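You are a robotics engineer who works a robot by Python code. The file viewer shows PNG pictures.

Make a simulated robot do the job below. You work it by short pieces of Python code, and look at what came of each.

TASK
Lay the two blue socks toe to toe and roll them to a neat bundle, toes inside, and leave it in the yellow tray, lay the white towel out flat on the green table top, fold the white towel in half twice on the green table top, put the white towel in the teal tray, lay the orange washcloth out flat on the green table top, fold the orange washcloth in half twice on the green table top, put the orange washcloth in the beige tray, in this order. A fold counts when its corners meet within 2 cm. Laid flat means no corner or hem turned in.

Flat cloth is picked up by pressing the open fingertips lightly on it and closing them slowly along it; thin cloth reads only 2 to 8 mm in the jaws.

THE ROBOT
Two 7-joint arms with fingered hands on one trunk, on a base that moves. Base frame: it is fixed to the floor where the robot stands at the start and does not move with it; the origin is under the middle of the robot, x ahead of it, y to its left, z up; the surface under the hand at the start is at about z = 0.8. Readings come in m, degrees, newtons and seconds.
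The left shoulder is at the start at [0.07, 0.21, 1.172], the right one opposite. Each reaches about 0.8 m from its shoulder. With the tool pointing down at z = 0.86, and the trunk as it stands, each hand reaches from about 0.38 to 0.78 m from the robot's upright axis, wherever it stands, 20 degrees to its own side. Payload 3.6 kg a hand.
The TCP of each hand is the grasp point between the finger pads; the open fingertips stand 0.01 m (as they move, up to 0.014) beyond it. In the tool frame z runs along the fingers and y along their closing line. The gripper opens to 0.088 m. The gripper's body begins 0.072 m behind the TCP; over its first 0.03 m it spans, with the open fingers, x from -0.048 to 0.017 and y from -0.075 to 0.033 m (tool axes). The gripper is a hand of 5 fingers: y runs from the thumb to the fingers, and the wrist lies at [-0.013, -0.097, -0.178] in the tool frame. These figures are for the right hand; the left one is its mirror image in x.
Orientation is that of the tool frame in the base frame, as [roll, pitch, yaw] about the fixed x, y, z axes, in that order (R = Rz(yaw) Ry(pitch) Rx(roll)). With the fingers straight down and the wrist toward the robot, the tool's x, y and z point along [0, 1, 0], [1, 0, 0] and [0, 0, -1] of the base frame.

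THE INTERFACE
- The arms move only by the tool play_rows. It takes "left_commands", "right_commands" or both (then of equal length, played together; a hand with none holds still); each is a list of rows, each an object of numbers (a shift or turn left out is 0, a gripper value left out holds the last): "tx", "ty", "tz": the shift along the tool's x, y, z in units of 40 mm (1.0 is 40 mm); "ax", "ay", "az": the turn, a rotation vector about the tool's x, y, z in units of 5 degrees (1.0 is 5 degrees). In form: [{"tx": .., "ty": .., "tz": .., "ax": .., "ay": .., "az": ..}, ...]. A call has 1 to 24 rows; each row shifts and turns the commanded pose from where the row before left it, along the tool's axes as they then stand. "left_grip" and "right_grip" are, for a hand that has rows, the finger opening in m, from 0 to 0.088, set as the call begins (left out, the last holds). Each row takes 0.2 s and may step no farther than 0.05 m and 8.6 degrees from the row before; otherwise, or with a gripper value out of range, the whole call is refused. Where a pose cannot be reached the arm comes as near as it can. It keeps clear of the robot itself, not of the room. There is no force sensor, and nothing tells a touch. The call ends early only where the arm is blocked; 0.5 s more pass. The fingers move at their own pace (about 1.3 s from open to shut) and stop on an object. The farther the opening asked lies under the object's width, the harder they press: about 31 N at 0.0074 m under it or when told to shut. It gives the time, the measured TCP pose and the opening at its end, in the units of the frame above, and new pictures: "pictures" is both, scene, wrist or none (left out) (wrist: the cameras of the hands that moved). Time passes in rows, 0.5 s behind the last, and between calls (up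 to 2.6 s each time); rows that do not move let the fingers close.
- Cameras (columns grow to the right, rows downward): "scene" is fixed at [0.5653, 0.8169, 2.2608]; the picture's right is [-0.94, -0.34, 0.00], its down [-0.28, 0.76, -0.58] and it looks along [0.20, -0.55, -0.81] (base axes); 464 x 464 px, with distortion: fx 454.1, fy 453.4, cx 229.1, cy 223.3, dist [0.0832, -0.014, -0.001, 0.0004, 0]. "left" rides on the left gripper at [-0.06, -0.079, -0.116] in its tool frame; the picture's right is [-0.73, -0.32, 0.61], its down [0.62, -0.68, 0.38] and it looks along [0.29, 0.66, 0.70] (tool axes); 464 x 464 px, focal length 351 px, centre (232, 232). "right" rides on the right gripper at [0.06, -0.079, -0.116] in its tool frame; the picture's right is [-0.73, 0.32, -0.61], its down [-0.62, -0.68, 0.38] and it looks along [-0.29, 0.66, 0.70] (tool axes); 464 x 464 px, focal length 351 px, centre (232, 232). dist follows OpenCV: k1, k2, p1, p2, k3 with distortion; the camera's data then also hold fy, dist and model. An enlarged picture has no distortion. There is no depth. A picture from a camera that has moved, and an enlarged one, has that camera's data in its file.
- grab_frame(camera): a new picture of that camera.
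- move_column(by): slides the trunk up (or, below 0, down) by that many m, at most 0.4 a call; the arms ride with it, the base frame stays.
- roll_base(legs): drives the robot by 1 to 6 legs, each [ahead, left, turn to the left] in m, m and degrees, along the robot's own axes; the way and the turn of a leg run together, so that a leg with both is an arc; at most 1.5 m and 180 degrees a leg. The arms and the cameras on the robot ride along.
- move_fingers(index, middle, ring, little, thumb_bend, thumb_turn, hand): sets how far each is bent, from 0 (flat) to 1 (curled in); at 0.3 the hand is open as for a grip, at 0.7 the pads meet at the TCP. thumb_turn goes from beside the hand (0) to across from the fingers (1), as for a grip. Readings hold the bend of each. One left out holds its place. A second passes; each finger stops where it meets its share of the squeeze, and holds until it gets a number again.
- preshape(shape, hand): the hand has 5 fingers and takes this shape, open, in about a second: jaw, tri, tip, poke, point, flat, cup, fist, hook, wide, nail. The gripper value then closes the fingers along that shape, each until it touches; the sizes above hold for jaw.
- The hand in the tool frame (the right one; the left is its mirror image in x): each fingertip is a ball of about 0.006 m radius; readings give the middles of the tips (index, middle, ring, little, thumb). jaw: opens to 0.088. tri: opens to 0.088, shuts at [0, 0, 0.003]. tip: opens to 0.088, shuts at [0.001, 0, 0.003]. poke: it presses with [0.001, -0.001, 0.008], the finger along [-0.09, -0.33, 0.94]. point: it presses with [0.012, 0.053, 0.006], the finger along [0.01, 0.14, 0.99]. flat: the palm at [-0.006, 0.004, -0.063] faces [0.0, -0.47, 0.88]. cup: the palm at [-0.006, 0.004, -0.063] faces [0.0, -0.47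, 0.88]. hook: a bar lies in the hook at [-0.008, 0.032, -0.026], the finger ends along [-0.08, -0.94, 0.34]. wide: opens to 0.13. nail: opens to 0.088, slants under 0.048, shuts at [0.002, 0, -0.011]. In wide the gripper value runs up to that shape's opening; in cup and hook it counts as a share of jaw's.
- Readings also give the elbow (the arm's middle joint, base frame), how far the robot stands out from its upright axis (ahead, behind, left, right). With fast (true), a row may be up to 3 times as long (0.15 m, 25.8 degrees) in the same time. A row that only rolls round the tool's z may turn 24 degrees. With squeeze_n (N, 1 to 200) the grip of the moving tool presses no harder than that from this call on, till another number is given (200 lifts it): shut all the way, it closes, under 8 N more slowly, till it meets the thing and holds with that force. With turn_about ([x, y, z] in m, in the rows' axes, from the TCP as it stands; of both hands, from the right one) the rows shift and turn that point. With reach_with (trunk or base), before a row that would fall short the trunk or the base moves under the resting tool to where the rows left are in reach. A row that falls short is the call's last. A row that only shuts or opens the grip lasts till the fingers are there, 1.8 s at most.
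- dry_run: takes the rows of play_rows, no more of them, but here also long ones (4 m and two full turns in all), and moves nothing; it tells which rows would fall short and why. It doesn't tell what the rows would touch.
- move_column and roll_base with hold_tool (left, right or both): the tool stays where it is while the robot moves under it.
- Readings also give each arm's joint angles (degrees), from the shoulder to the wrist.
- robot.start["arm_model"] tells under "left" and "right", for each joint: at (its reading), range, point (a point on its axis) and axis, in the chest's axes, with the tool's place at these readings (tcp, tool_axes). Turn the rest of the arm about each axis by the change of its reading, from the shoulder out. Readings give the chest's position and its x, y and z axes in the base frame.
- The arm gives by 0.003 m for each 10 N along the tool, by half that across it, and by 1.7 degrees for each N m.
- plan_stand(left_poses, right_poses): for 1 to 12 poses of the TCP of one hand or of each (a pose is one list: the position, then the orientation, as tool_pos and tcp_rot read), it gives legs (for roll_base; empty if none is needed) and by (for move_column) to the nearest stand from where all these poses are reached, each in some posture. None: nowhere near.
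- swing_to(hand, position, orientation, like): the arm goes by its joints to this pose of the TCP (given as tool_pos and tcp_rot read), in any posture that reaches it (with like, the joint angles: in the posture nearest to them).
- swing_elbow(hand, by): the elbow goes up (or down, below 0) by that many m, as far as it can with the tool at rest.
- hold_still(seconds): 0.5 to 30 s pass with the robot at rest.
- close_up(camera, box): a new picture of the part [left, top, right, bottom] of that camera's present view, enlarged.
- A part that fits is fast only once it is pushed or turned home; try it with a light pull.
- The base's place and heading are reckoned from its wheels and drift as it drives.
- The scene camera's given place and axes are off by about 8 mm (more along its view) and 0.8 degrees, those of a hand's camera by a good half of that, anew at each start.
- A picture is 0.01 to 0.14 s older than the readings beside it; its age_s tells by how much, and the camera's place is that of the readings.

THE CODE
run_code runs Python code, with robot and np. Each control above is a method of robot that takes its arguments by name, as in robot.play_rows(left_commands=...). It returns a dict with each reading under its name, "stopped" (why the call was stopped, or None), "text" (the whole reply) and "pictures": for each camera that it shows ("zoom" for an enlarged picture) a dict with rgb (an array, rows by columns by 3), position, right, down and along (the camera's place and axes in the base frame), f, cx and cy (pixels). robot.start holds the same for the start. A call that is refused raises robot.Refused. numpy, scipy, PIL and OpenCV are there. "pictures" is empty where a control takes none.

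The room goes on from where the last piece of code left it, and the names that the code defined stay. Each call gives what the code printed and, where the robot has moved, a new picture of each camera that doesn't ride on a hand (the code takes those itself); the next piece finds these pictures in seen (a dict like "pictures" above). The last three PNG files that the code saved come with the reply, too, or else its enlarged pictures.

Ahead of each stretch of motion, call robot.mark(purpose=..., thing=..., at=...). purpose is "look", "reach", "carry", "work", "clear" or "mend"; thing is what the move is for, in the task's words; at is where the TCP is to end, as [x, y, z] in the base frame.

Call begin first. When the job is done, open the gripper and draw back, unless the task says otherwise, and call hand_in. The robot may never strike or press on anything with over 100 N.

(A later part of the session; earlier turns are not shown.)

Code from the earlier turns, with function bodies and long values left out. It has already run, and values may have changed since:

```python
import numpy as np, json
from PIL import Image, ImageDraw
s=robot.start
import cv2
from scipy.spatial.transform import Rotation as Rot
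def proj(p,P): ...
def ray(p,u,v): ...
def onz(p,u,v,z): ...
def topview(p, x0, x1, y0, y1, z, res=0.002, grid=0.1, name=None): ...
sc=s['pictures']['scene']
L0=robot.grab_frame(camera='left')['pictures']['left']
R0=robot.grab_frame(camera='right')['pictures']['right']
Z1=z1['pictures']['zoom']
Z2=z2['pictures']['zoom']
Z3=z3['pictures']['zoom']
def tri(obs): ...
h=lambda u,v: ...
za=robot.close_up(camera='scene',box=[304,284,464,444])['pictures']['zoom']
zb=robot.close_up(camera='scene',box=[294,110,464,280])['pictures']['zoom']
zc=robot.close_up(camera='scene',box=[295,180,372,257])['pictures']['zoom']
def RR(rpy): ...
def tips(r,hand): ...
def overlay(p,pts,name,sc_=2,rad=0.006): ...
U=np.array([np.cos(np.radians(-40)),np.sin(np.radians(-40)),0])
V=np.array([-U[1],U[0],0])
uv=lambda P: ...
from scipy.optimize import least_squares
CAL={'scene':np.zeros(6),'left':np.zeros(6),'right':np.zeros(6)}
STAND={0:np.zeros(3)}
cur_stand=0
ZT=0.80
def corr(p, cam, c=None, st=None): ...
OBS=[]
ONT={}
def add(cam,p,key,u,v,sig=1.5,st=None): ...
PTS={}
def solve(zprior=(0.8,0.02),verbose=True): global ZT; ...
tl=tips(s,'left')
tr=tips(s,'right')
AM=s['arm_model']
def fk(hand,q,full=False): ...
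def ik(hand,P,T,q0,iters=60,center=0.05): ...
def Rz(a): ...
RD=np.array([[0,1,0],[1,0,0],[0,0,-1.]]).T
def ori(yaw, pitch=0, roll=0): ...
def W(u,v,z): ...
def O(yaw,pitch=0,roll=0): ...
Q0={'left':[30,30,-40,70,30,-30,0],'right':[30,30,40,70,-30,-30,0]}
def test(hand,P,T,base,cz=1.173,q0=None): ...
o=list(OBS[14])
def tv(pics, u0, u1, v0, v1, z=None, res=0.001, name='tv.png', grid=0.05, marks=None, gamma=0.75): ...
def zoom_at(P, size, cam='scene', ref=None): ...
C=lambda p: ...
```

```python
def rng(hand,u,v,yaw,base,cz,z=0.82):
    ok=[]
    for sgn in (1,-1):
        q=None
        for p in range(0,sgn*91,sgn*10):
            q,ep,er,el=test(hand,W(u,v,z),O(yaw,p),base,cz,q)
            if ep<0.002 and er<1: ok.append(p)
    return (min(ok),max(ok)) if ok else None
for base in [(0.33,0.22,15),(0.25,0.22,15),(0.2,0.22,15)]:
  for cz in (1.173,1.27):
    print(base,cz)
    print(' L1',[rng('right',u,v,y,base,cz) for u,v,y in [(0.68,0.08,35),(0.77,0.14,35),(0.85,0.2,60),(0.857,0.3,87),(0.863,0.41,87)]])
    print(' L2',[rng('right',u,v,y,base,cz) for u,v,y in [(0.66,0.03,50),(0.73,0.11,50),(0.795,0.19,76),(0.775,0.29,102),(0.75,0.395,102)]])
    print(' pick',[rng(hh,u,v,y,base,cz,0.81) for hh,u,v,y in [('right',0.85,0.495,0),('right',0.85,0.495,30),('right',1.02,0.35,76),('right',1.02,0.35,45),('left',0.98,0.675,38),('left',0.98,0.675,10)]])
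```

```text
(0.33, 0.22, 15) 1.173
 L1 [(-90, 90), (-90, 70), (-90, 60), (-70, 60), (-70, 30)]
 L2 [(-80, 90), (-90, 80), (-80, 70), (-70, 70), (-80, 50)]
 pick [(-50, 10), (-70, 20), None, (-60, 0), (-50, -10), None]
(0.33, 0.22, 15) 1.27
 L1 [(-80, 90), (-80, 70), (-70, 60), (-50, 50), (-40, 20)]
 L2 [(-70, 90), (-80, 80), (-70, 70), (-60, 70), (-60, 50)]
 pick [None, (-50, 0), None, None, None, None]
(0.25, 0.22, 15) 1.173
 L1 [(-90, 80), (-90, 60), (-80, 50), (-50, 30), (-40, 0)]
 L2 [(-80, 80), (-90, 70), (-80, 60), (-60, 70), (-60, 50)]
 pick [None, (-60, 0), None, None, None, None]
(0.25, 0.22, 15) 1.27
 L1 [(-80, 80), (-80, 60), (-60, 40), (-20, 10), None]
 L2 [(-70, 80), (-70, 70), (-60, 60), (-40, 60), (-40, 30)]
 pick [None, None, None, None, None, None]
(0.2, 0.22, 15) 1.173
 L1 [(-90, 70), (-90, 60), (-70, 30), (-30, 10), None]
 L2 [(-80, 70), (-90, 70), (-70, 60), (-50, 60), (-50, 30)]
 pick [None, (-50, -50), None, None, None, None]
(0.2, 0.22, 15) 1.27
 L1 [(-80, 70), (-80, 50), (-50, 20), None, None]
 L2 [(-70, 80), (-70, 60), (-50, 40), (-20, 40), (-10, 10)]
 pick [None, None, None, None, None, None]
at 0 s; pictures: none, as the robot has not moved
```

```python
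print('cabinet foot',uv(onz(C(zb),390,235,0)),uv(onz(C(zb),320,172,0)))
LAST=dict(s);CMD={}
def sync(hands=('left','right')):
    for hd in hands: CMD[hd]=(np.array(LAST[hd+'_tool_pos'],float),RR(LAST[hd+'_tcp_rot']))
def ypr(R):
    y,p,r=None,None,None
    M=Rz(40)@R@RD.T
    y,r,p=Rot.from_matrix(M).as_euler('ZXY',degrees=True)
    return np.array([y,p,r]).round(1)
def upd(r):
    LAST.update({k:v for k,v in r.items() if k!='pictures'});return r
def rep(hands=('left','right')):
    r=LAST;print('t',r['time'],'stopped',r['stopped'],'base',basepose().round(3),'chest z',r['chest position'][2])
    for hd in hands:
        P=np.array(r[hd+'_tool_pos']);
        print(' ',hd,np.array([P@U,P@V,P[2]]).round(4),ypr(RR(r[hd+'_tcp_rot'])),'err mm',(1000*np.array([(P-CMD[hd][0])@U,(P-CMD[hd][0])@V,(P-CMD[hd][0])[2]])).round(1),'w',r[hd+'_width'],'q',np.round(r[hd+'_joint angles']).astype(int).tolist(),'elb',uv(np.array(r[hd+'_elbow'])),'bend',r[hd+'_bend'],'tipz',tips(r,hd)[:,2].round(4))
def basepose():
    x,y,t=LAST['robot x, y, heading'];return np.array([np.array([x,y,0])@U,np.array([x,y,0])@V,t+40])
def leg_to(u,v,hd,frm=None):
    b=basepose() if frm is None else np.array(frm,float);d=Rz(-b[2])@np.array([u-b[0],v-b[1],0]);th=hd-b[2]
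    d=Rz(-th/2)@d
    if abs(th)>1e-3:d=d*np.radians(th/2)/np.sin(np.radians(th/2))
    return [float(d[0]),float(d[1]),float(th)]
print(leg_to(0.35,0.23,12))
robot.mark(purpose='reach',thing='blue sock',at=W(0.85,0.495,0.81).tolist())
r=upd(robot.roll_base(legs=[leg_to(0.35,0.23,12)]));sync();rep();print(r['text'])
```

```text
cabinet foot [ 0.859 -1.013  0.   ] [ 1.086 -1.007  0.   ]
[0.41623406513309785, 0.05341241911353087, -28.0]
t 2.7 stopped None base [ 0.356  0.239 12.5  ] chest z 1.1719
  left [0.9263 0.3769 1.2243] [12.7  0.2  0.1] err mm [0. 0. 0.] w 0.0878 q [124, 15, -98, 75, 90, -81, 60] elb [0.614 0.565 1.342] bend [0.3, 0.3, 0.3, 0.3, 0.3, 0.97] tipz [1.2219 1.2205 1.2244 1.2393 1.2231]
  right [ 0.7711 -0.0812  1.0763] [12.5  0.2  0.1] err mm [0. 0. 0.] w 0.0875 q [-62, 66, 90, 137, 86, -81, 24] elb [ 0.45  -0.254  1.128] bend [0.3, 0.3, 0.3, 0.3, 0.3, 0.97] tipz [1.0742 1.0725 1.0754 1.092  1.0758]
time: 2.7
left_tool_pos: [0.9519, -0.3067, 1.2243]
left_tcp_rot: [-179.8, -0.1, 62.7]
left_width: 0.0878
left_shape: jaw
left_bend: [0.3, 0.3, 0.3, 0.3, 0.3, 0.97]
left_fingertips: [[-0.0049, 0.0484, 0.0022], [0.0093, 0.0501, 0.0036], [0.0229, 0.0501, -0.0002], [0.0355, 0.048, -0.0151], [0.0008, -0.0499, 0.0014]]
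left_joint angles: [124.5, 14.9, -98.0, 75.2, 89.8, -81.0, 60.4]
left_elbow: [0.8335, 0.038, 1.3416]
right_tool_pos: [0.5385, -0.5579, 1.0763]
right_tcp_rot: [-179.8, -0.1, 62.5]
right_width: 0.0875
right_shape: jaw
right_bend: [0.3, 0.3, 0.3, 0.3, 0.3, 0.97]
right_fingertips: [[0.0052, 0.0489, 0.0019], [-0.0092, 0.0497, 0.0036], [-0.0226, 0.0498, 0.0007], [-0.0363, 0.0479, -0.0159], [-0.0004, -0.0491, 0.0007]]
right_joint angles: [-62.5, 66.5, 89.8, 136.9, 86.1, -81.1, 23.7]
right_elbow: [0.1812, -0.484, 1.1282]
trunk travel left (down, up): [-0.708, 0.232]
robot x, y, heading: [0.4266, -0.0458, -27.5]
stands out: [0.651, 0.267, 0.329, 0.566]
chest position: [0.4295, -0.0496, 1.1719]
chest axes: [[0.8876, -0.4606, -0.0047], [0.4606, 0.8876, 0.001], [0.0037, -0.0031, 1.0]]
at 3 s; pictures: scene
```

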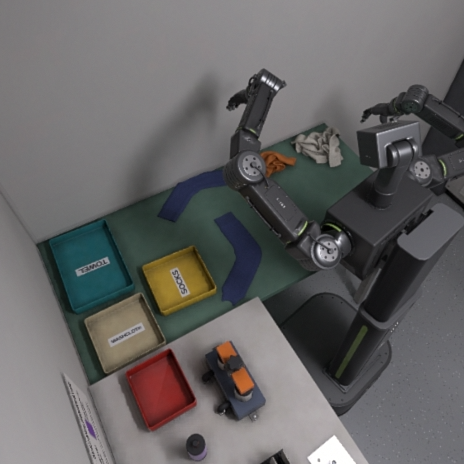

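```python
STAND[1]=np.zeros(3);cur_stand=1
S1=seen['scene']
L1=robot.grab_frame(camera='left')['pictures']['left'];R1=robot.grab_frame(camera='right')['pictures']['right']
def big(p,name,g=0.8,k=2):
    Image.fromarray((255*(p['rgb']/255.)**g).astype(np.uint8)).resize((int(464*k),)*2,Image.BICUBIC).save(name)
big(L1,'a.png');big(R1,'b.png')
Zs=robot.close_up(camera='scene',box=[210,50,410,250])['pictures']['zoom']
overlay(C(Zs),np.r_[tips(LAST,'left'),tips(LAST,'right')],'c.png')
```

```text
at 3 s; pictures: a.png, b.png, c.png
```

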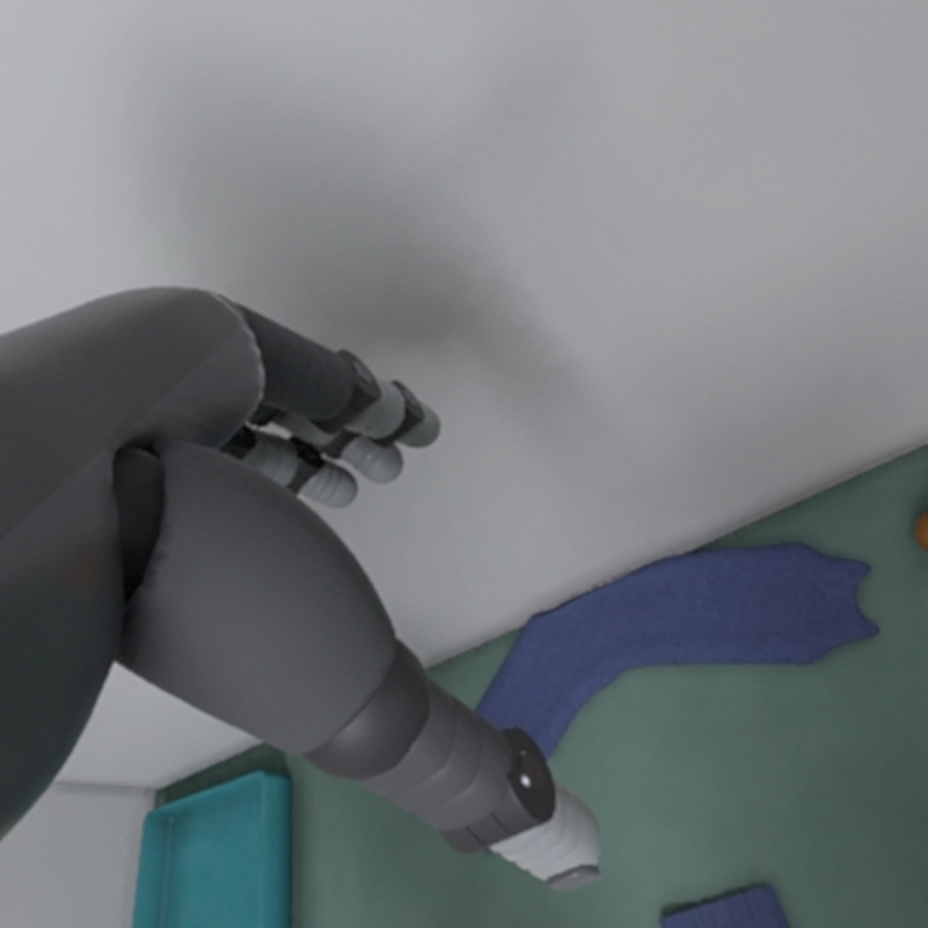

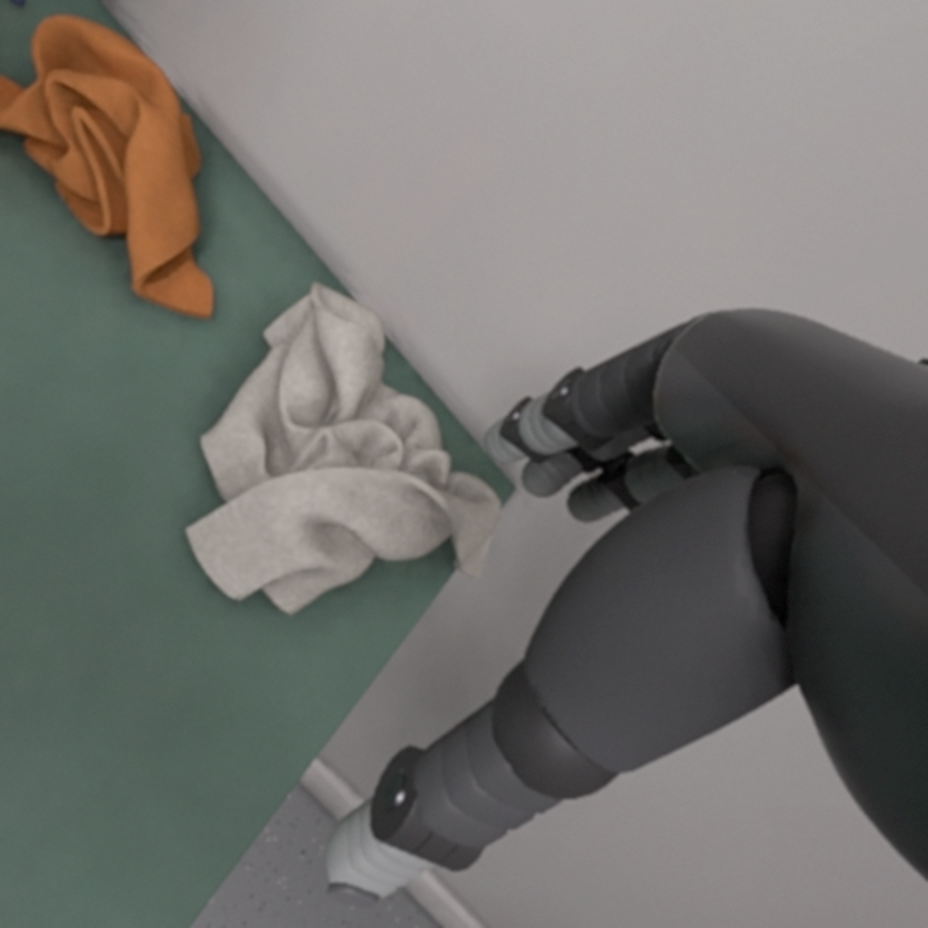

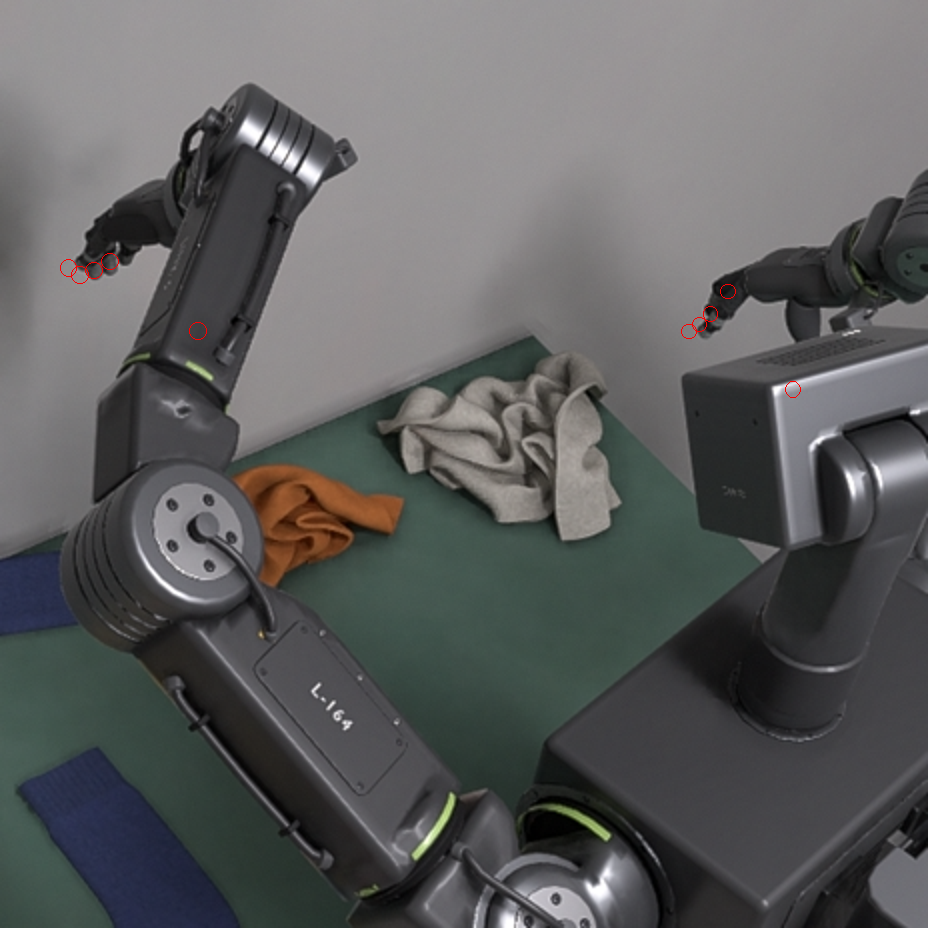

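```python
ONT['Bt2']=0.002;ONT['tc']=0.0
add('scene',Z1,'Bt2',326,84,1.5,st=0);add('scene',zb,'tc',87,35,1.5,st=0);add('scene',Z2,'w2',237,205,2,st=0);add('scene',Z2,'t1',368,240,2,st=0)
add('left',L1,'Bt1',*h(870,566),1);add('left',L1,'Bt2',*h(878,630),1);add('left',L1,'Ac1',*h(661,917),1);add('left',L1,'Ac2',*h(770,885),1)
add('right',R1,'w2',*h(211,318),1.5);add('right',R1,'t1',*h(187,528),1.5);add('right',R1,'tc',*h(516,485),1.5)
add('scene',Zs,tips(LAST,'right')[0],*h(706,330),2)
solve()
def odo(P): st=STAND[cur_stand];return Rot.from_euler('z',-st[2]).apply(P-np.r_[st[:2],0])
print({k:uv(odo(v)).tolist() for k,v in PTS.items()})
from scipy.interpolate import CubicSpline,PchipInterpolator
from scipy.spatial.transform import RotationSpline,Slerp
def curve(hand,wps,smooth=True,start=None):
    # wps: list of (n_rows,P,R); returns the pose after each row
    P0,R0_=CMD[hand] if start is None else start
    t=np.r_[0,np.cumsum([w[0] for w in wps])];Ps=np.array([P0]+[w[1] for w in wps]);Rs=Rot.from_matrix(np.array([R0_]+[w[2] for w in wps]))
    tt=np.arange(1,t[-1]+1)
    if smooth and len(t)>2:
        B=np.stack([U,V,[0,0,1]]);pp=PchipInterpolator(t,Ps@B.T)(tt)@B
    else: pp=np.stack([np.interp(tt,t,Ps[:,i]) for i in range(3)],1)
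    return list(zip(pp,Slerp(t,Rs)(tt).as_matrix()))
def torows(hand,poses,start=None):
    P,R=CMD[hand] if start is None else start;rows=[]
    for p,r_ in poses:
        d=R.T@(p-P)/0.04;a=np.degrees(Rot.from_matrix(R.T@r_).as_rotvec())/5
        rows.append(dict(zip(('tx','ty','tz','ax','ay','az'),map(float,np.r_[d,a]))));P,R=p,r_
    return rows
def chk(rows): return max(np.linalg.norm([r['tx'],r['ty'],r['tz']])*.04 for r in rows),max(np.linalg.norm([r['ax'],r['ay'],r['az']])*5 for r in rows)
PIC={}
def play(left=None,right=None,lg=None,rg=None,dry=False,smooth=True,pictures=None,quiet=False,raw=False,**kw):
    ps={}
    for hd,w in(('left',left),('right',right)):
        if w is not None: ps[hd]=list(w) if raw else curve(hd,w,smooth)
    n=max(len(p) for p in ps.values())
    for hd in ps: ps[hd]+= [ps[hd][-1]]*(n-len(ps[hd]))
    rows={hd:torows(hd,ps[hd]) for hd in ps}
    if dry:
        print({hd:np.round(chk(rows[hd]),3).tolist() for hd in rows},n,'rows')
        r=robot.dry_run(**{hd+'_commands':rows[hd][:24] for hd in rows});print(r['text']);return r
    for i in range(0,n,24):
        a={hd+'_commands':rows[hd][i:i+24] for hd in rows}
        if i==0:
            if lg is not None:a['left_grip']=lg
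            if rg is not None:a['right_grip']=rg
        if pictures and i+24>=n:a['pictures']=pictures
        r=upd(robot.play_rows(**a,**kw))
        for hd in ps: CMD[hd]=ps[hd][min(n,i+24)-1]
        bad=r['stopped'] or any(np.linalg.norm(np.array(r[hd+'_tool_pos'])-CMD[hd][0])>0.015 for hd in ps)
        if bad:
            print('!!!',r['text']);rep(tuple(ps));raise RuntimeError('short')
    for k,p in r['pictures'].items(): PIC[k]=corr(p,k)
    if not quiet:rep(tuple(ps))
    return r
def here(hand,du=0,dv=0,dz=0): return CMD[hand][0]+W(du,dv,dz)
def grab(cam):
    PIC[cam]=corr(robot.grab_frame(camera=cam)['pictures'][cam],cam);return PIC[cam]
play(left=[(12,W(0.86,0.72,1.02),O(20,-10))],right=[(7,W(0.80,0.22,1.02),O(20)),(8,W(0.85,0.495,0.87),O(20))],dry=True);
```

```text
ZT 0.7988 +- 0.0048
{'scene': array([-0.0004, -0.0003,  0.0076, -0.0046, -0.0135, -0.0018]), 'left': array([ 0.0015,  0.0009,  0.0017, -0.0018,  0.0008,  0.0014]), 'right': array([-0.0011, -0.003 ,  0.0034,  0.0014,  0.0008,  0.0033])} {0: array([0., 0., 0.]), 1: array([-0.0102, -0.0034, -0.0029])}
big [] rms 0.28
{'Ac1': [0.869, 0.546, 0.802], 'Ac2': [0.874, 0.467, 0.8], 'At1': [0.549, 0.687, 0.8], 'At2': [0.513, 0.661, 0.801], 'Bc1': [1.0, 0.73, 0.801], 'Bc2': [0.937, 0.681, 0.801], 'Bt1': [1.041, 0.324, 0.801], 'gray': [0.483, 0.583, 0.846], 'teal': [1.06, 0.922, 0.832], 'w1': [0.947, 0.298, 0.8], 'yel': [0.778, 0.677, 0.837], 'Bt2': [1.0, 0.338, 0.8], 't1': [0.871, -0.019, 0.8], 'tc': [1.108, -0.16, 0.799], 'w2': [0.983, 0.078, 0.802]}
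{'left': [0.034, 1.044], 'right': [0.047, 1.072]} 15 rows
right hand would fall short: row 3, 4, 11, 12, 13, 14, 15 (row 3: joint 4, 6 at its end (1 is at the shoulder); short by 0.045 m and 1.0 degrees; another posture of the arm reaches the last pose; with reach_with the robot looks for a place from which the rows are in reach)
left fingertips at the last pose, as now bent (base frame): [[1.165, -0.021, 1.028], [1.17, -0.008, 1.027], [1.175, 0.006, 1.03], [1.175, 0.019, 1.046], [1.075, 0.018, 1.012]]
right fingertips at the last pose, as now bent (base frame): [[1.014, -0.178, 0.869], [1.01, -0.191, 0.868], [1.006, -0.204, 0.871], [0.999, -0.216, 0.887], [0.919, -0.149, 0.87]]
at 3 s; pictures: scene
```

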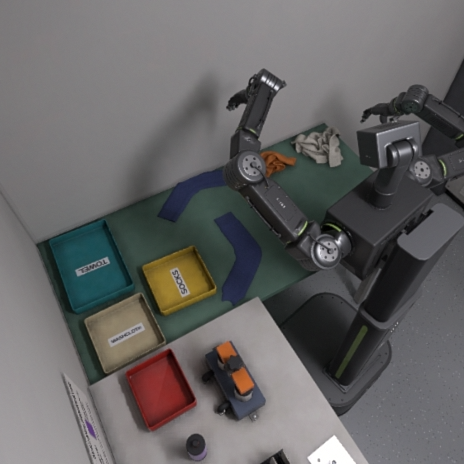

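```python
wp=[(7,W(0.87,0.48,1.0),O(-45)),(6,W(0.853,0.506,0.86),O(-88)),(2,W(0.853,0.506,0.835),O(-88))]
play(left=wp,dry=True);
play(left=wp+[(3,W(0.85,0.47,0.95),O(-85,-10)),(3,W(0.84,0.42,1.09),O(-70,-25)),],dry=True);
```

```text
{'left': [0.043, 8.243]} 15 rows
every row is in reach
left fingertips at the last pose, as now bent (base frame): [[0.943, -0.194, 0.835], [0.954, -0.203, 0.834], [0.965, -0.212, 0.837], [0.976, -0.218, 0.853], [1.009, -0.119, 0.836]]
{'left': [0.053, 8.243]} 21 rows
every row is in reach
left fingertips at the last pose, as now bent (base frame): [[0.891, -0.256, 1.111], [0.904, -0.262, 1.11], [0.918, -0.266, 1.113], [0.933, -0.262, 1.127], [0.927, -0.173, 1.07]]
at 3 s; pictures: scene
```

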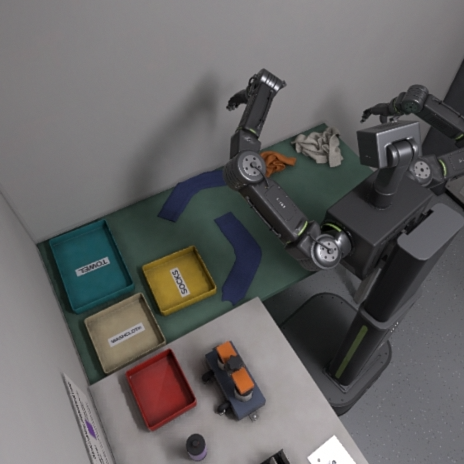

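```python
robot.mark(purpose='reach',thing='blue sock (cuff)',at=W(0.853,0.506,0.811).tolist())
play(left=wp,lg=0.045,pictures='wrist');print(LAST['left_fingertips'])
big(PIC['left'],'a.png')
overlay(PIC['left'],np.array([odo(PTS['Ac1']),odo(PTS['Ac2'])]+list(tips(LAST,'left'))),'a.png')
z=zoom_at(W(0.85,0.5,0.83),80);overlay(C(z),tips(LAST,'left'),'b.png')
```

```text
t 6.6 stopped None base [ 0.356  0.239 12.5  ] chest z 1.1724
  left [0.8502 0.5083 0.8357] [-88.2  -0.   -0.1] err mm [-2.8  2.3  0.7] w 0.0447 q [75, 38, -94, 69, 122, -64, -83] elb [0.588 0.672 1.101] bend [0.5, 0.5, 0.5, 0.5, 0.5, 1.0] tipz [0.8327 0.8324 0.836  0.8464 0.8336]
[[-0.0051, 0.0282, 0.003], [0.0091, 0.0288, 0.0033], [0.023, 0.0289, -0.0003], [0.0355, 0.0317, -0.0108], [-0.0009, -0.0284, 0.0021]]
at 7 s; pictures: scene, a.png, b.png
```

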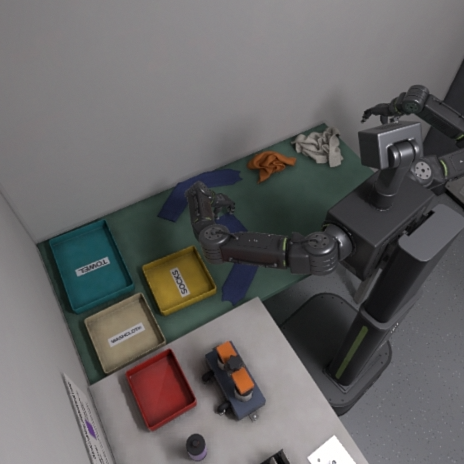

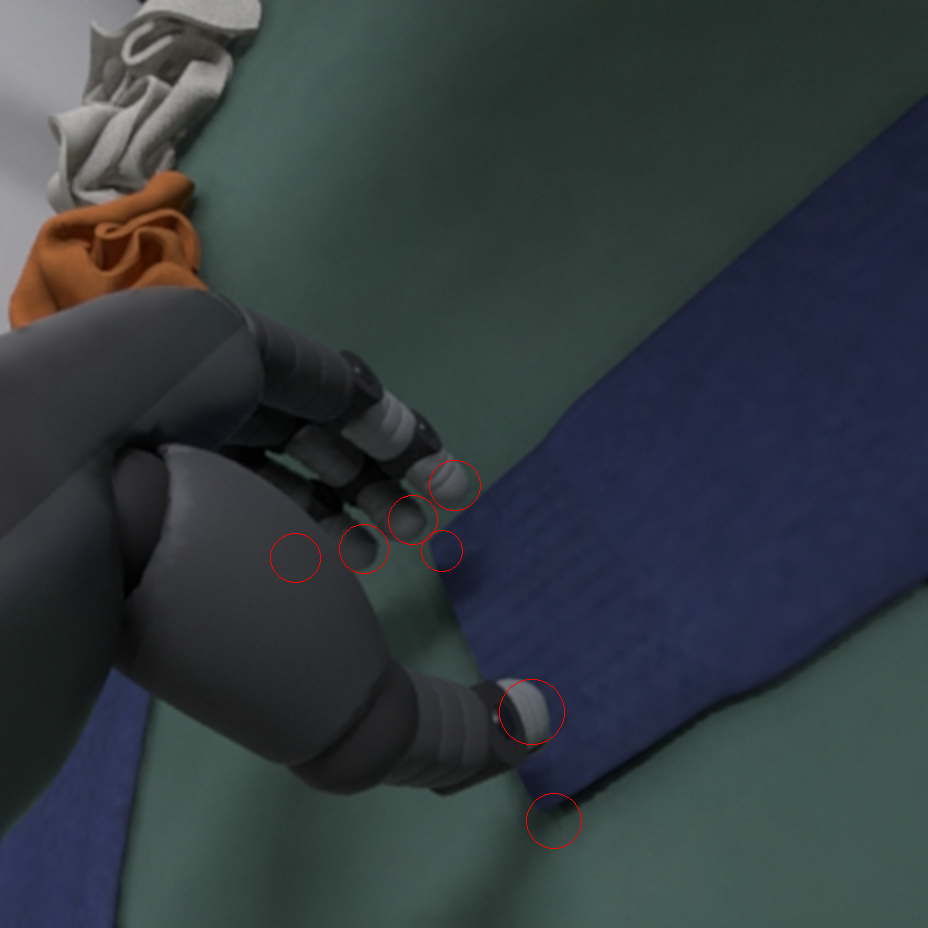

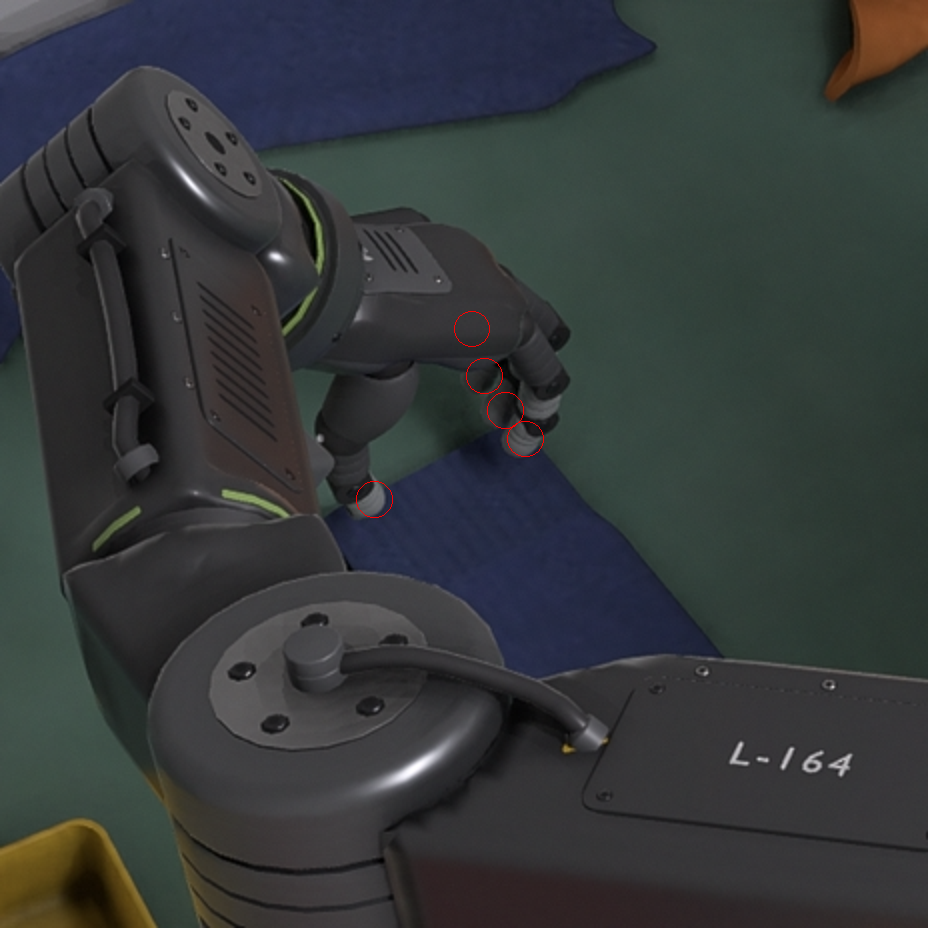

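```python
RAW={}
_r=robot.grab_frame(camera='left')['pictures']['left']
add('left',_r,'Ac1',*h(551,818),1.5);add('left',_r,'Ac2',*h(428,542),3)
tl=tips(LAST,'left');add('scene',z,tl[0],*h(521,440),3);add('scene',z,tl[4],*h(368,499),3)
add('left',_r,tl[0],*h(447,480),4);add('left',_r,tl[1],*h(407,519),4)
solve()
sync(('left',))
play(left=[(3,W(0.853,0.506,0.808),O(-88)),(1,W(0.853,0.506,0.808),O(-88))],pictures='wrist');print(LAST['left_fingertips'])
big(PIC['left'],'a.png')
```

```text
ZT 0.7988 +- 0.0025
{'scene': array([-0.0007, -0.0004,  0.0115, -0.0048, -0.0123, -0.0024]), 'left': array([ 0.0023,  0.0015,  0.003 , -0.0018,  0.0021,  0.001 ]), 'right': array([-0.0011, -0.003 ,  0.0037,  0.0013,  0.0004,  0.0034])} {0: array([0., 0., 0.]), 1: array([-0.0108, -0.0022, -0.0035])}
big [] rms 0.32
t 8.4 stopped None base [ 0.356  0.239 12.5  ] chest z 1.1722
  left [0.8536 0.5049 0.8114] [-87.9   0.2   0.2] err mm [ 0.6 -1.1  3.4] w 0.0449 q [72, 35, -94, 65, 121, -62, -85] elb [0.591 0.664 1.091] bend [0.5, 0.5, 0.5, 0.5, 0.52, 1.0] tipz [0.8083 0.8071 0.8117 0.8222 0.8086]
[[-0.0051, 0.0282, 0.003], [0.0099, 0.028, 0.0042], [0.023, 0.0289, -0.0003], [0.0355, 0.0317, -0.0108], [-0.0004, -0.0293, 0.0029]]
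at 8 s; pictures: scene, a.png
```

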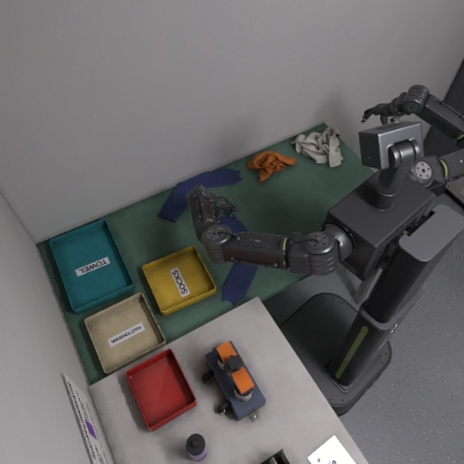

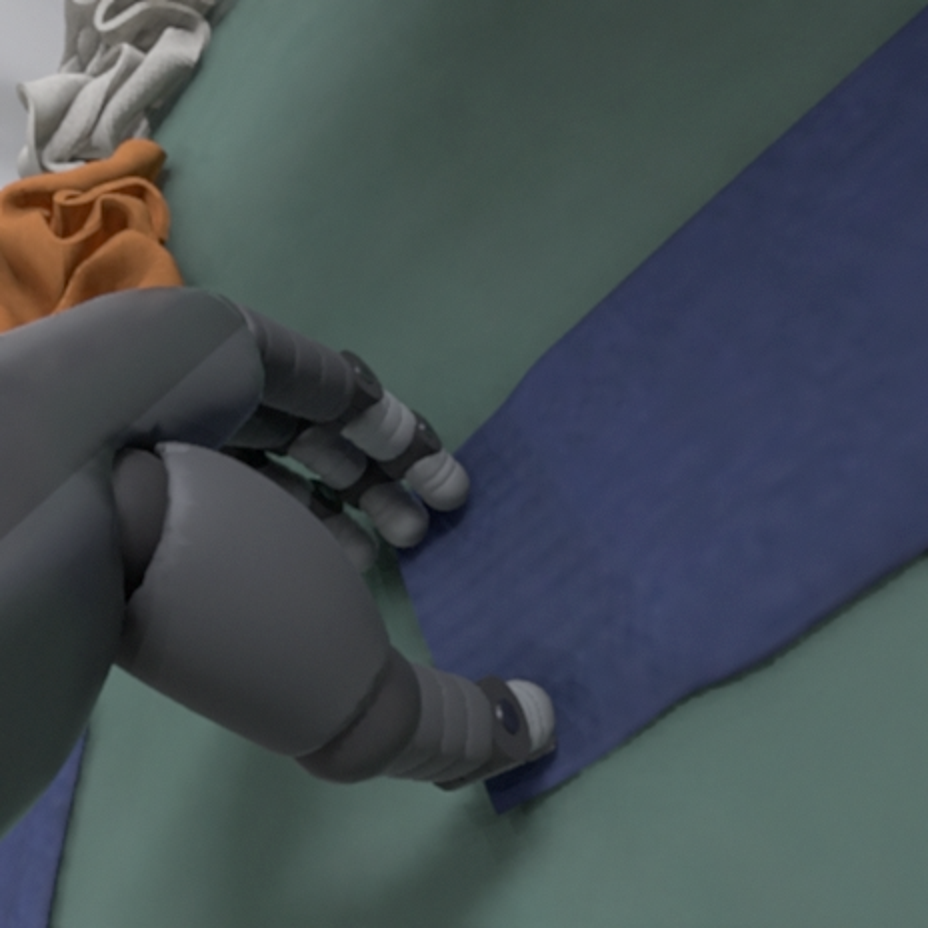

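```python
ZT=0.799
p=W(0.853,0.506,0.809)
play(left=[(1,p,O(-88)),(5,p,O(-88))],lg=0.0,pictures='wrist');big(PIC['left'],'a.png')
robot.mark(purpose='carry',thing='blue sock',at=W(0.83,0.49,0.815).tolist())
play(left=[(4,W(0.845,0.50,0.90),O(-85,-8))],pictures='wrist');big(PIC['left'],'b.png')
```

```text
t 10.3 stopped None base [ 0.356  0.239 12.5  ] chest z 1.1721
  left [0.8537 0.5046 0.8117] [-87.9   0.1   0.2] err mm [ 0.7 -1.4  2.7] w 0.0011 q [72, 35, -93, 65, 121, -62, -85] elb [0.591 0.664 1.091] bend [0.69, 0.7, 0.71, 0.71, 0.68, 1.0] tipz [0.8079 0.8089 0.8109 0.8216 0.8088]
t 11.8 stopped None base [ 0.356  0.239 12.5  ] chest z 1.1726
  left [0.8452 0.4982 0.9014] [-84.9  -7.9   0.1] err mm [ 0.2 -1.8  1.4] w 0.0002 q [77, 44, -89, 76, 127, -65, -78] elb [0.567 0.693 1.118] bend [0.69, 0.72, 0.72, 0.72, 0.71, 1.0] tipz [0.8981 0.8985 0.9005 0.9119 0.8981]
at 12 s; pictures: scene, a.png, b.png
```

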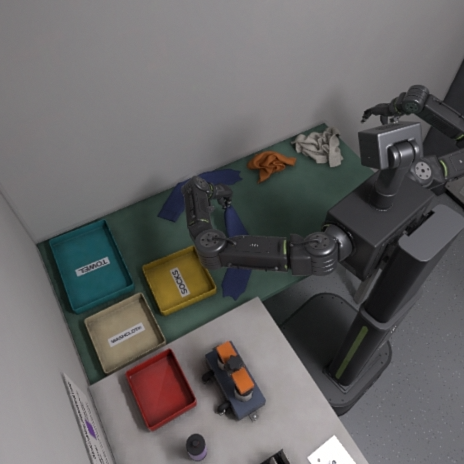

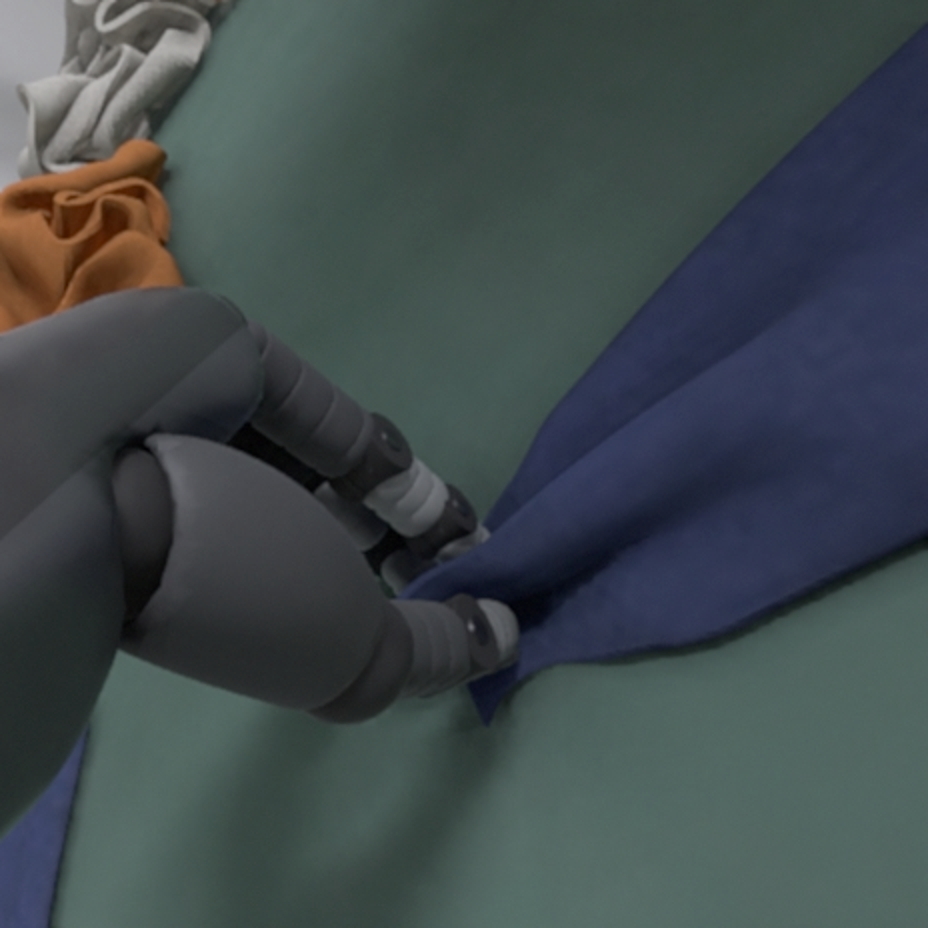

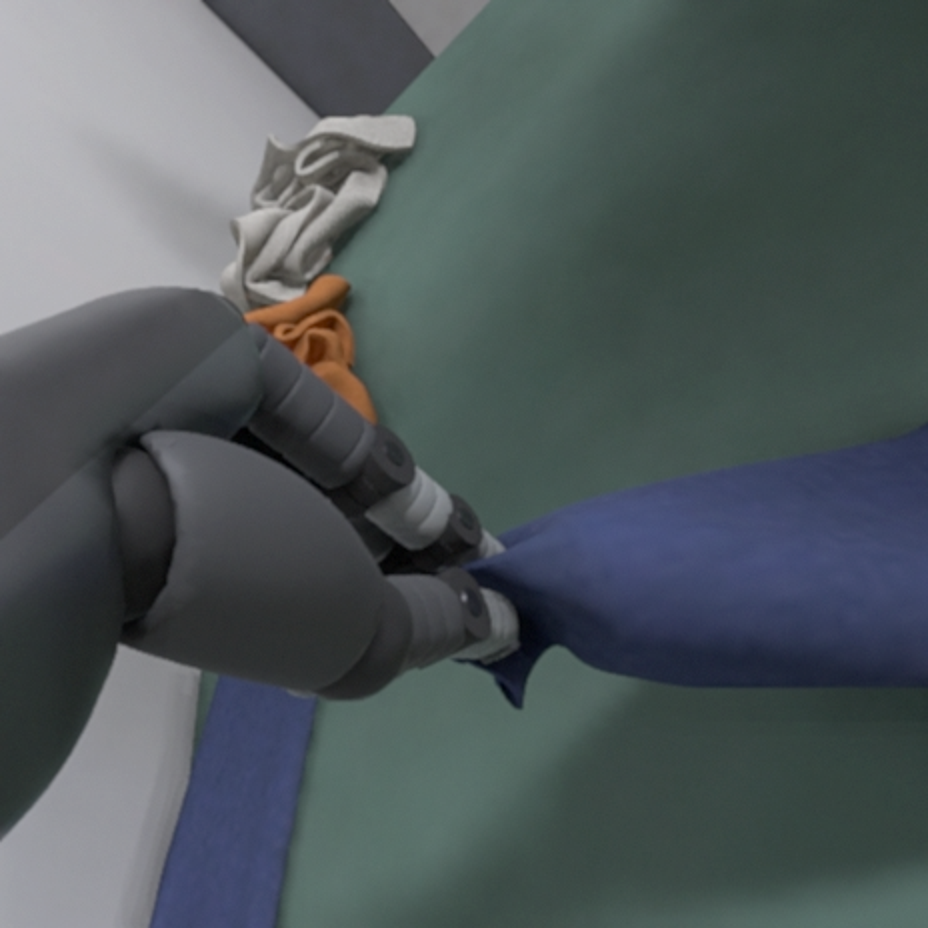

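```python
def trace(hand,wps,every=2,raw=False):
    b=basepose();Rb=np.array(LAST['chest axes']).T;c=np.array(LAST['chest position']);q=LAST[hand+'_joint angles']
    ps=wps if raw else curve(hand,wps)
    for i,(P,T) in enumerate(ps):
        q,ep,er,pts=ik(hand,Rb.T@(P-c),Rb.T@T,q,iters=25)
        if i%every==every-1 or ep>0.003:print(i+1,q.round(0),round(ep,3),round(er,1),'elb',uv(c+Rb@pts[3]),'wr',uv(c+Rb@pts[5]))
wp=[(5,W(0.79,0.46,1.08),O(-72,-15,15)),(4,W(0.76,0.36,1.215),O(-52,-20,28)),(5,W(0.76,0.16,1.225),O(-32,-22,35))]
trace('left',wp)
play(left=wp,dry=True);
wp2=[(4,W(0.77,0.21,1.13),O(-28,-15,30)),(5,W(0.82,0.36,0.97),O(-10,-8,15))]
play(left=wp+wp2,dry=True);
```

```text
2 [ 78.  54. -81.  95. 121. -59. -65.] 0.0 0.0 elb [0.524 0.728 1.134] wr [0.794 0.616 1.131]
4 [ 81.  60. -75. 110. 116. -54. -52.] 0.0 0.0 elb [0.495 0.744 1.152] wr [0.745 0.597 1.195]
6 [ 89.  62. -72. 121. 106. -51. -30.] 0.0 0.0 elb [0.485 0.748 1.18 ] wr [0.694 0.561 1.261]
8 [105.  55. -72. 129.  89. -54.   1.] 0.0 0.0 elb [0.511 0.731 1.232] wr [0.644 0.489 1.329]
10 [118.  42. -80. 132.  73. -60.  29.] 0.0 0.0 elb [0.55  0.685 1.294] wr [0.618 0.404 1.341]
12 [133.  22. -91. 126.  67. -64.  52.] 0.0 0.0 elb [0.569 0.593 1.375] wr [0.604 0.304 1.341]
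14 [145.  -1. -95. 112.  71. -67.  65.] 0.0 0.0 elb [0.559 0.467 1.422] wr [0.594 0.189 1.338]
{'left': [0.05, 5.693]} 14 rows
every row is in reach
left fingertips at the last pose, as now bent (base frame): [[0.682, -0.372, 1.22], [0.692, -0.366, 1.228], [0.703, -0.36, 1.238], [0.706, -0.356, 1.254], [0.685, -0.36, 1.22]]
{'left': [0.054, 5.693]} 23 rows
every row is in reach
left fingertips at the last pose, as now bent (base frame): [[0.858, -0.259, 0.966], [0.866, -0.248, 0.97], [0.876, -0.238, 0.976], [0.883, -0.231, 0.99], [0.854, -0.247, 0.966]]
at 12 s; pictures: scene
```

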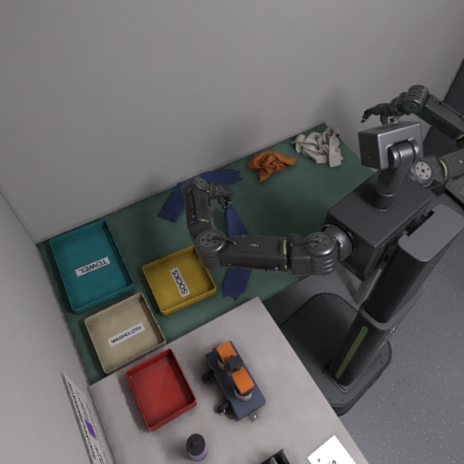

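```python
wp=[(6,W(0.79,0.46,1.08),O(-72,-15,12)),(5,W(0.76,0.36,1.21),O(-52,-22,22)),(7,W(0.76,0.16,1.215),O(-32,-25,26))]
d=robot.dry_run(left_commands=torows('left',curve('left',wp)));print(d['text'][:200])
assert 'every row' in d['text']
play(left=wp,pictures='both');big(PIC['left'],'a.png');big(grab('right'),'b.png')
z=zoom_at(W(0.8,0.2,1.0),190);big(z,'c.png')
```

```text
every row is in reach
left fingertips at the last pose, as now bent (base frame): [[0.681, -0.373, 1.211], [0.693, -0.367, 1.217], [0.704, -0.36, 1.225], [0.71, -0.354, 1.24], [0.684, -0.361, 1.21]]
t 16.2 stopped None base [ 0.356  0.239 12.5  ] chest z 1.1717
  left [0.7608 0.1588 1.2146] [-32.  -25.1  26.2] err mm [ 0.8 -1.2 -0.4] w 0.0002 q [137, 4, -92, 116, 64, -68, 70] elb [0.587 0.495 1.394] bend [0.7, 0.71, 0.72, 0.72, 0.71, 1.0] tipz [1.2094 1.2167 1.2239 1.2391 1.2107]
at 17 s; pictures: scene, a.png, b.png, c.png
```

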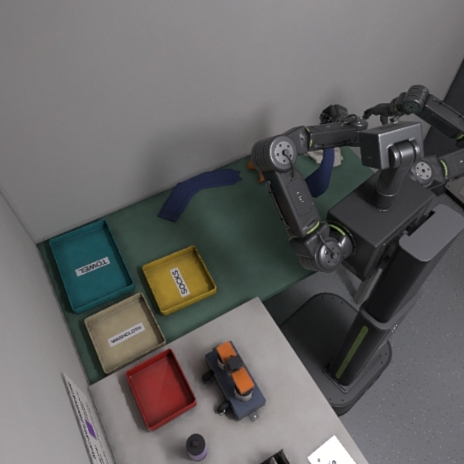

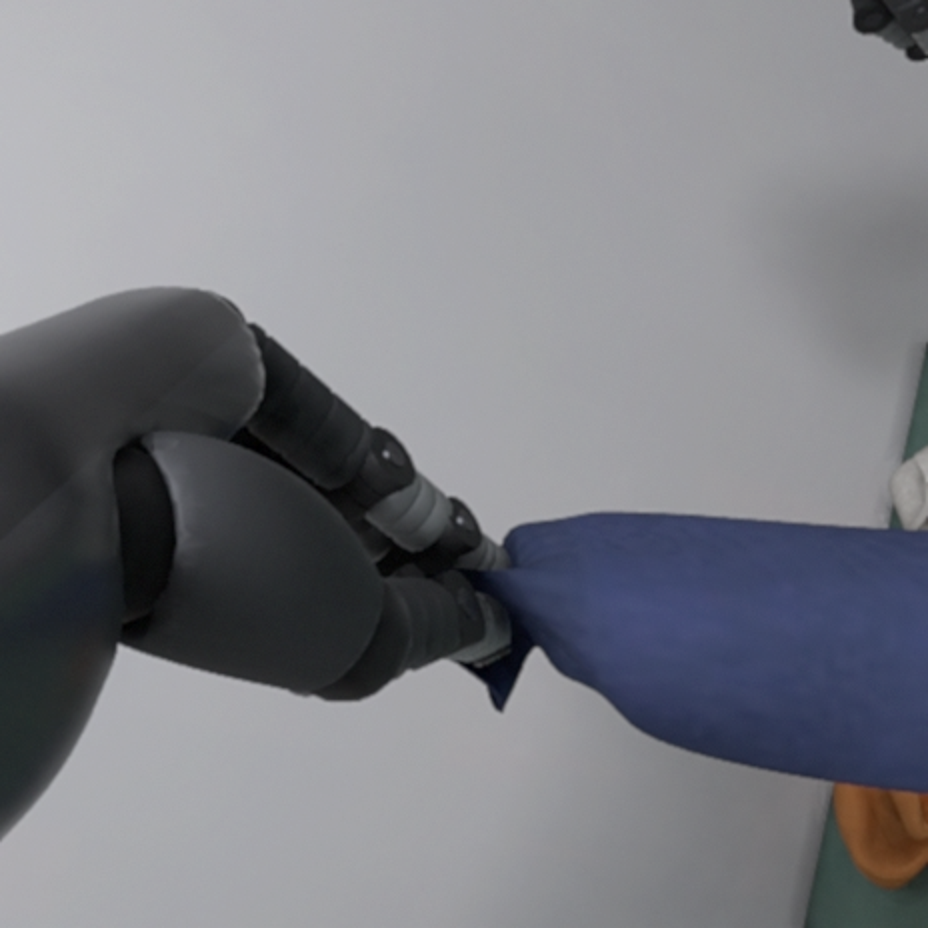

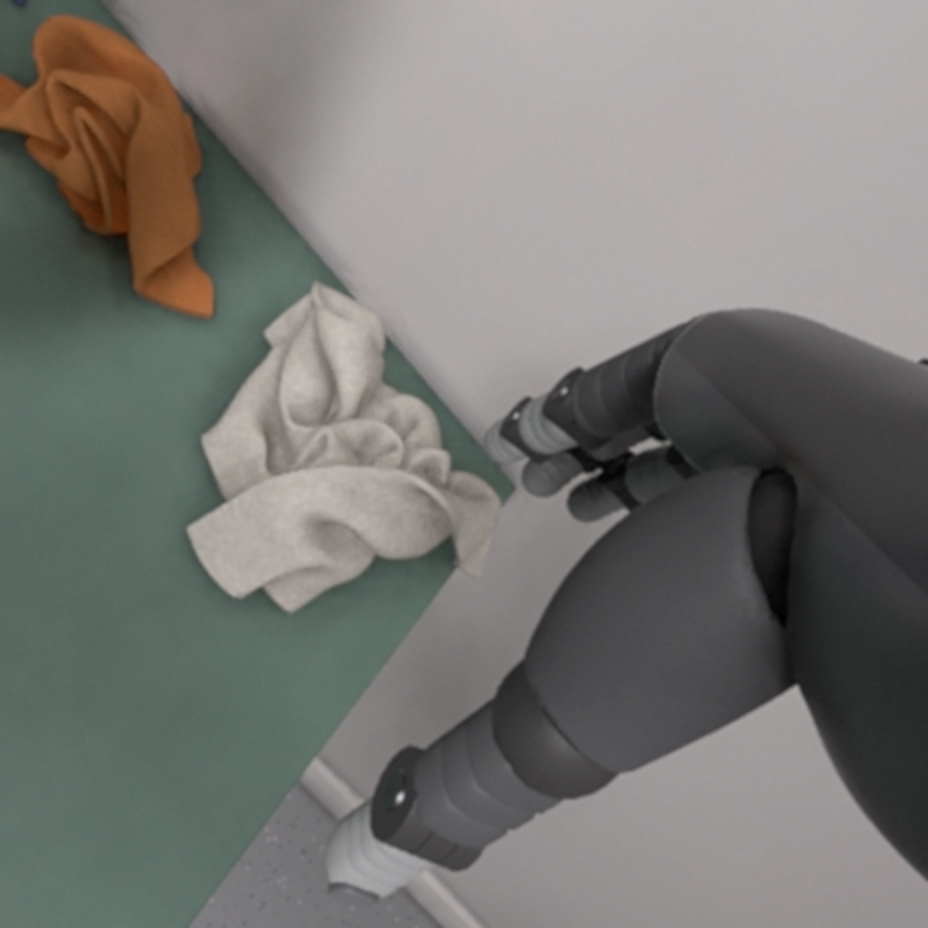

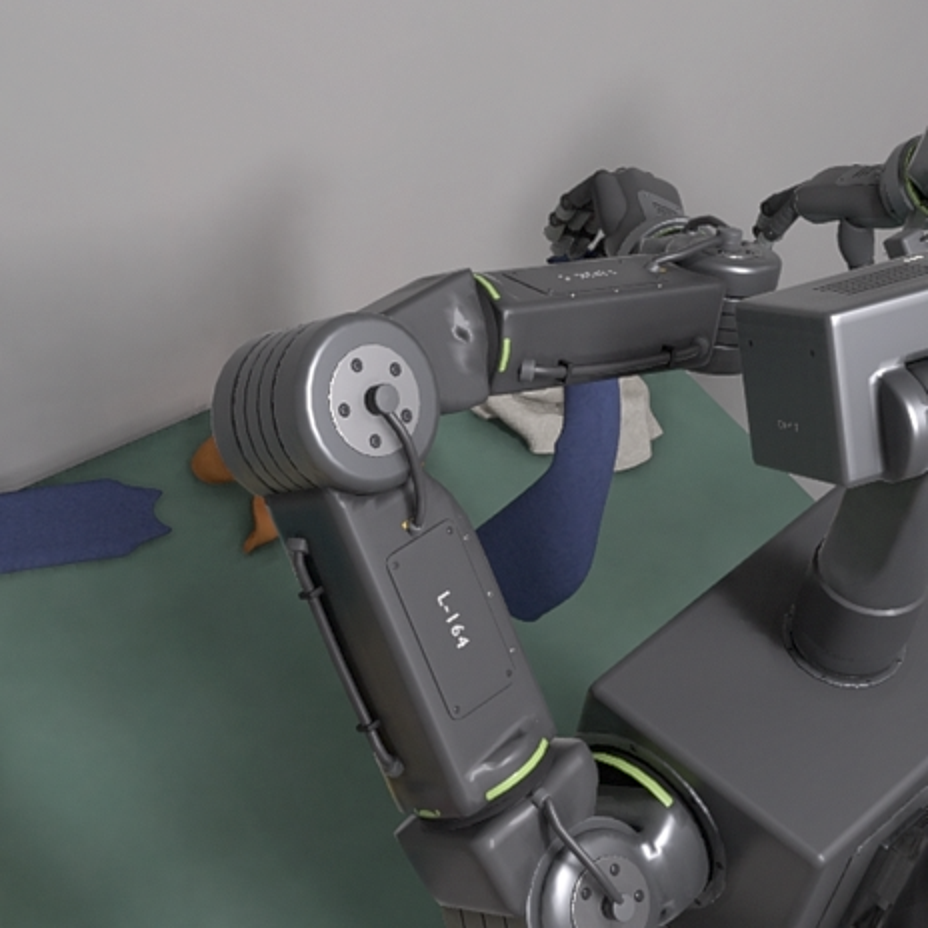

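```python
z=zoom_at(W(0.76,0.16,0.95),110)
overlay(C(z),np.array([W(0.76,0.159,zz) for zz in np.arange(0.8,1.22,0.05)]),'a.png')
```

```text
at 20 s; pictures: a.png
```

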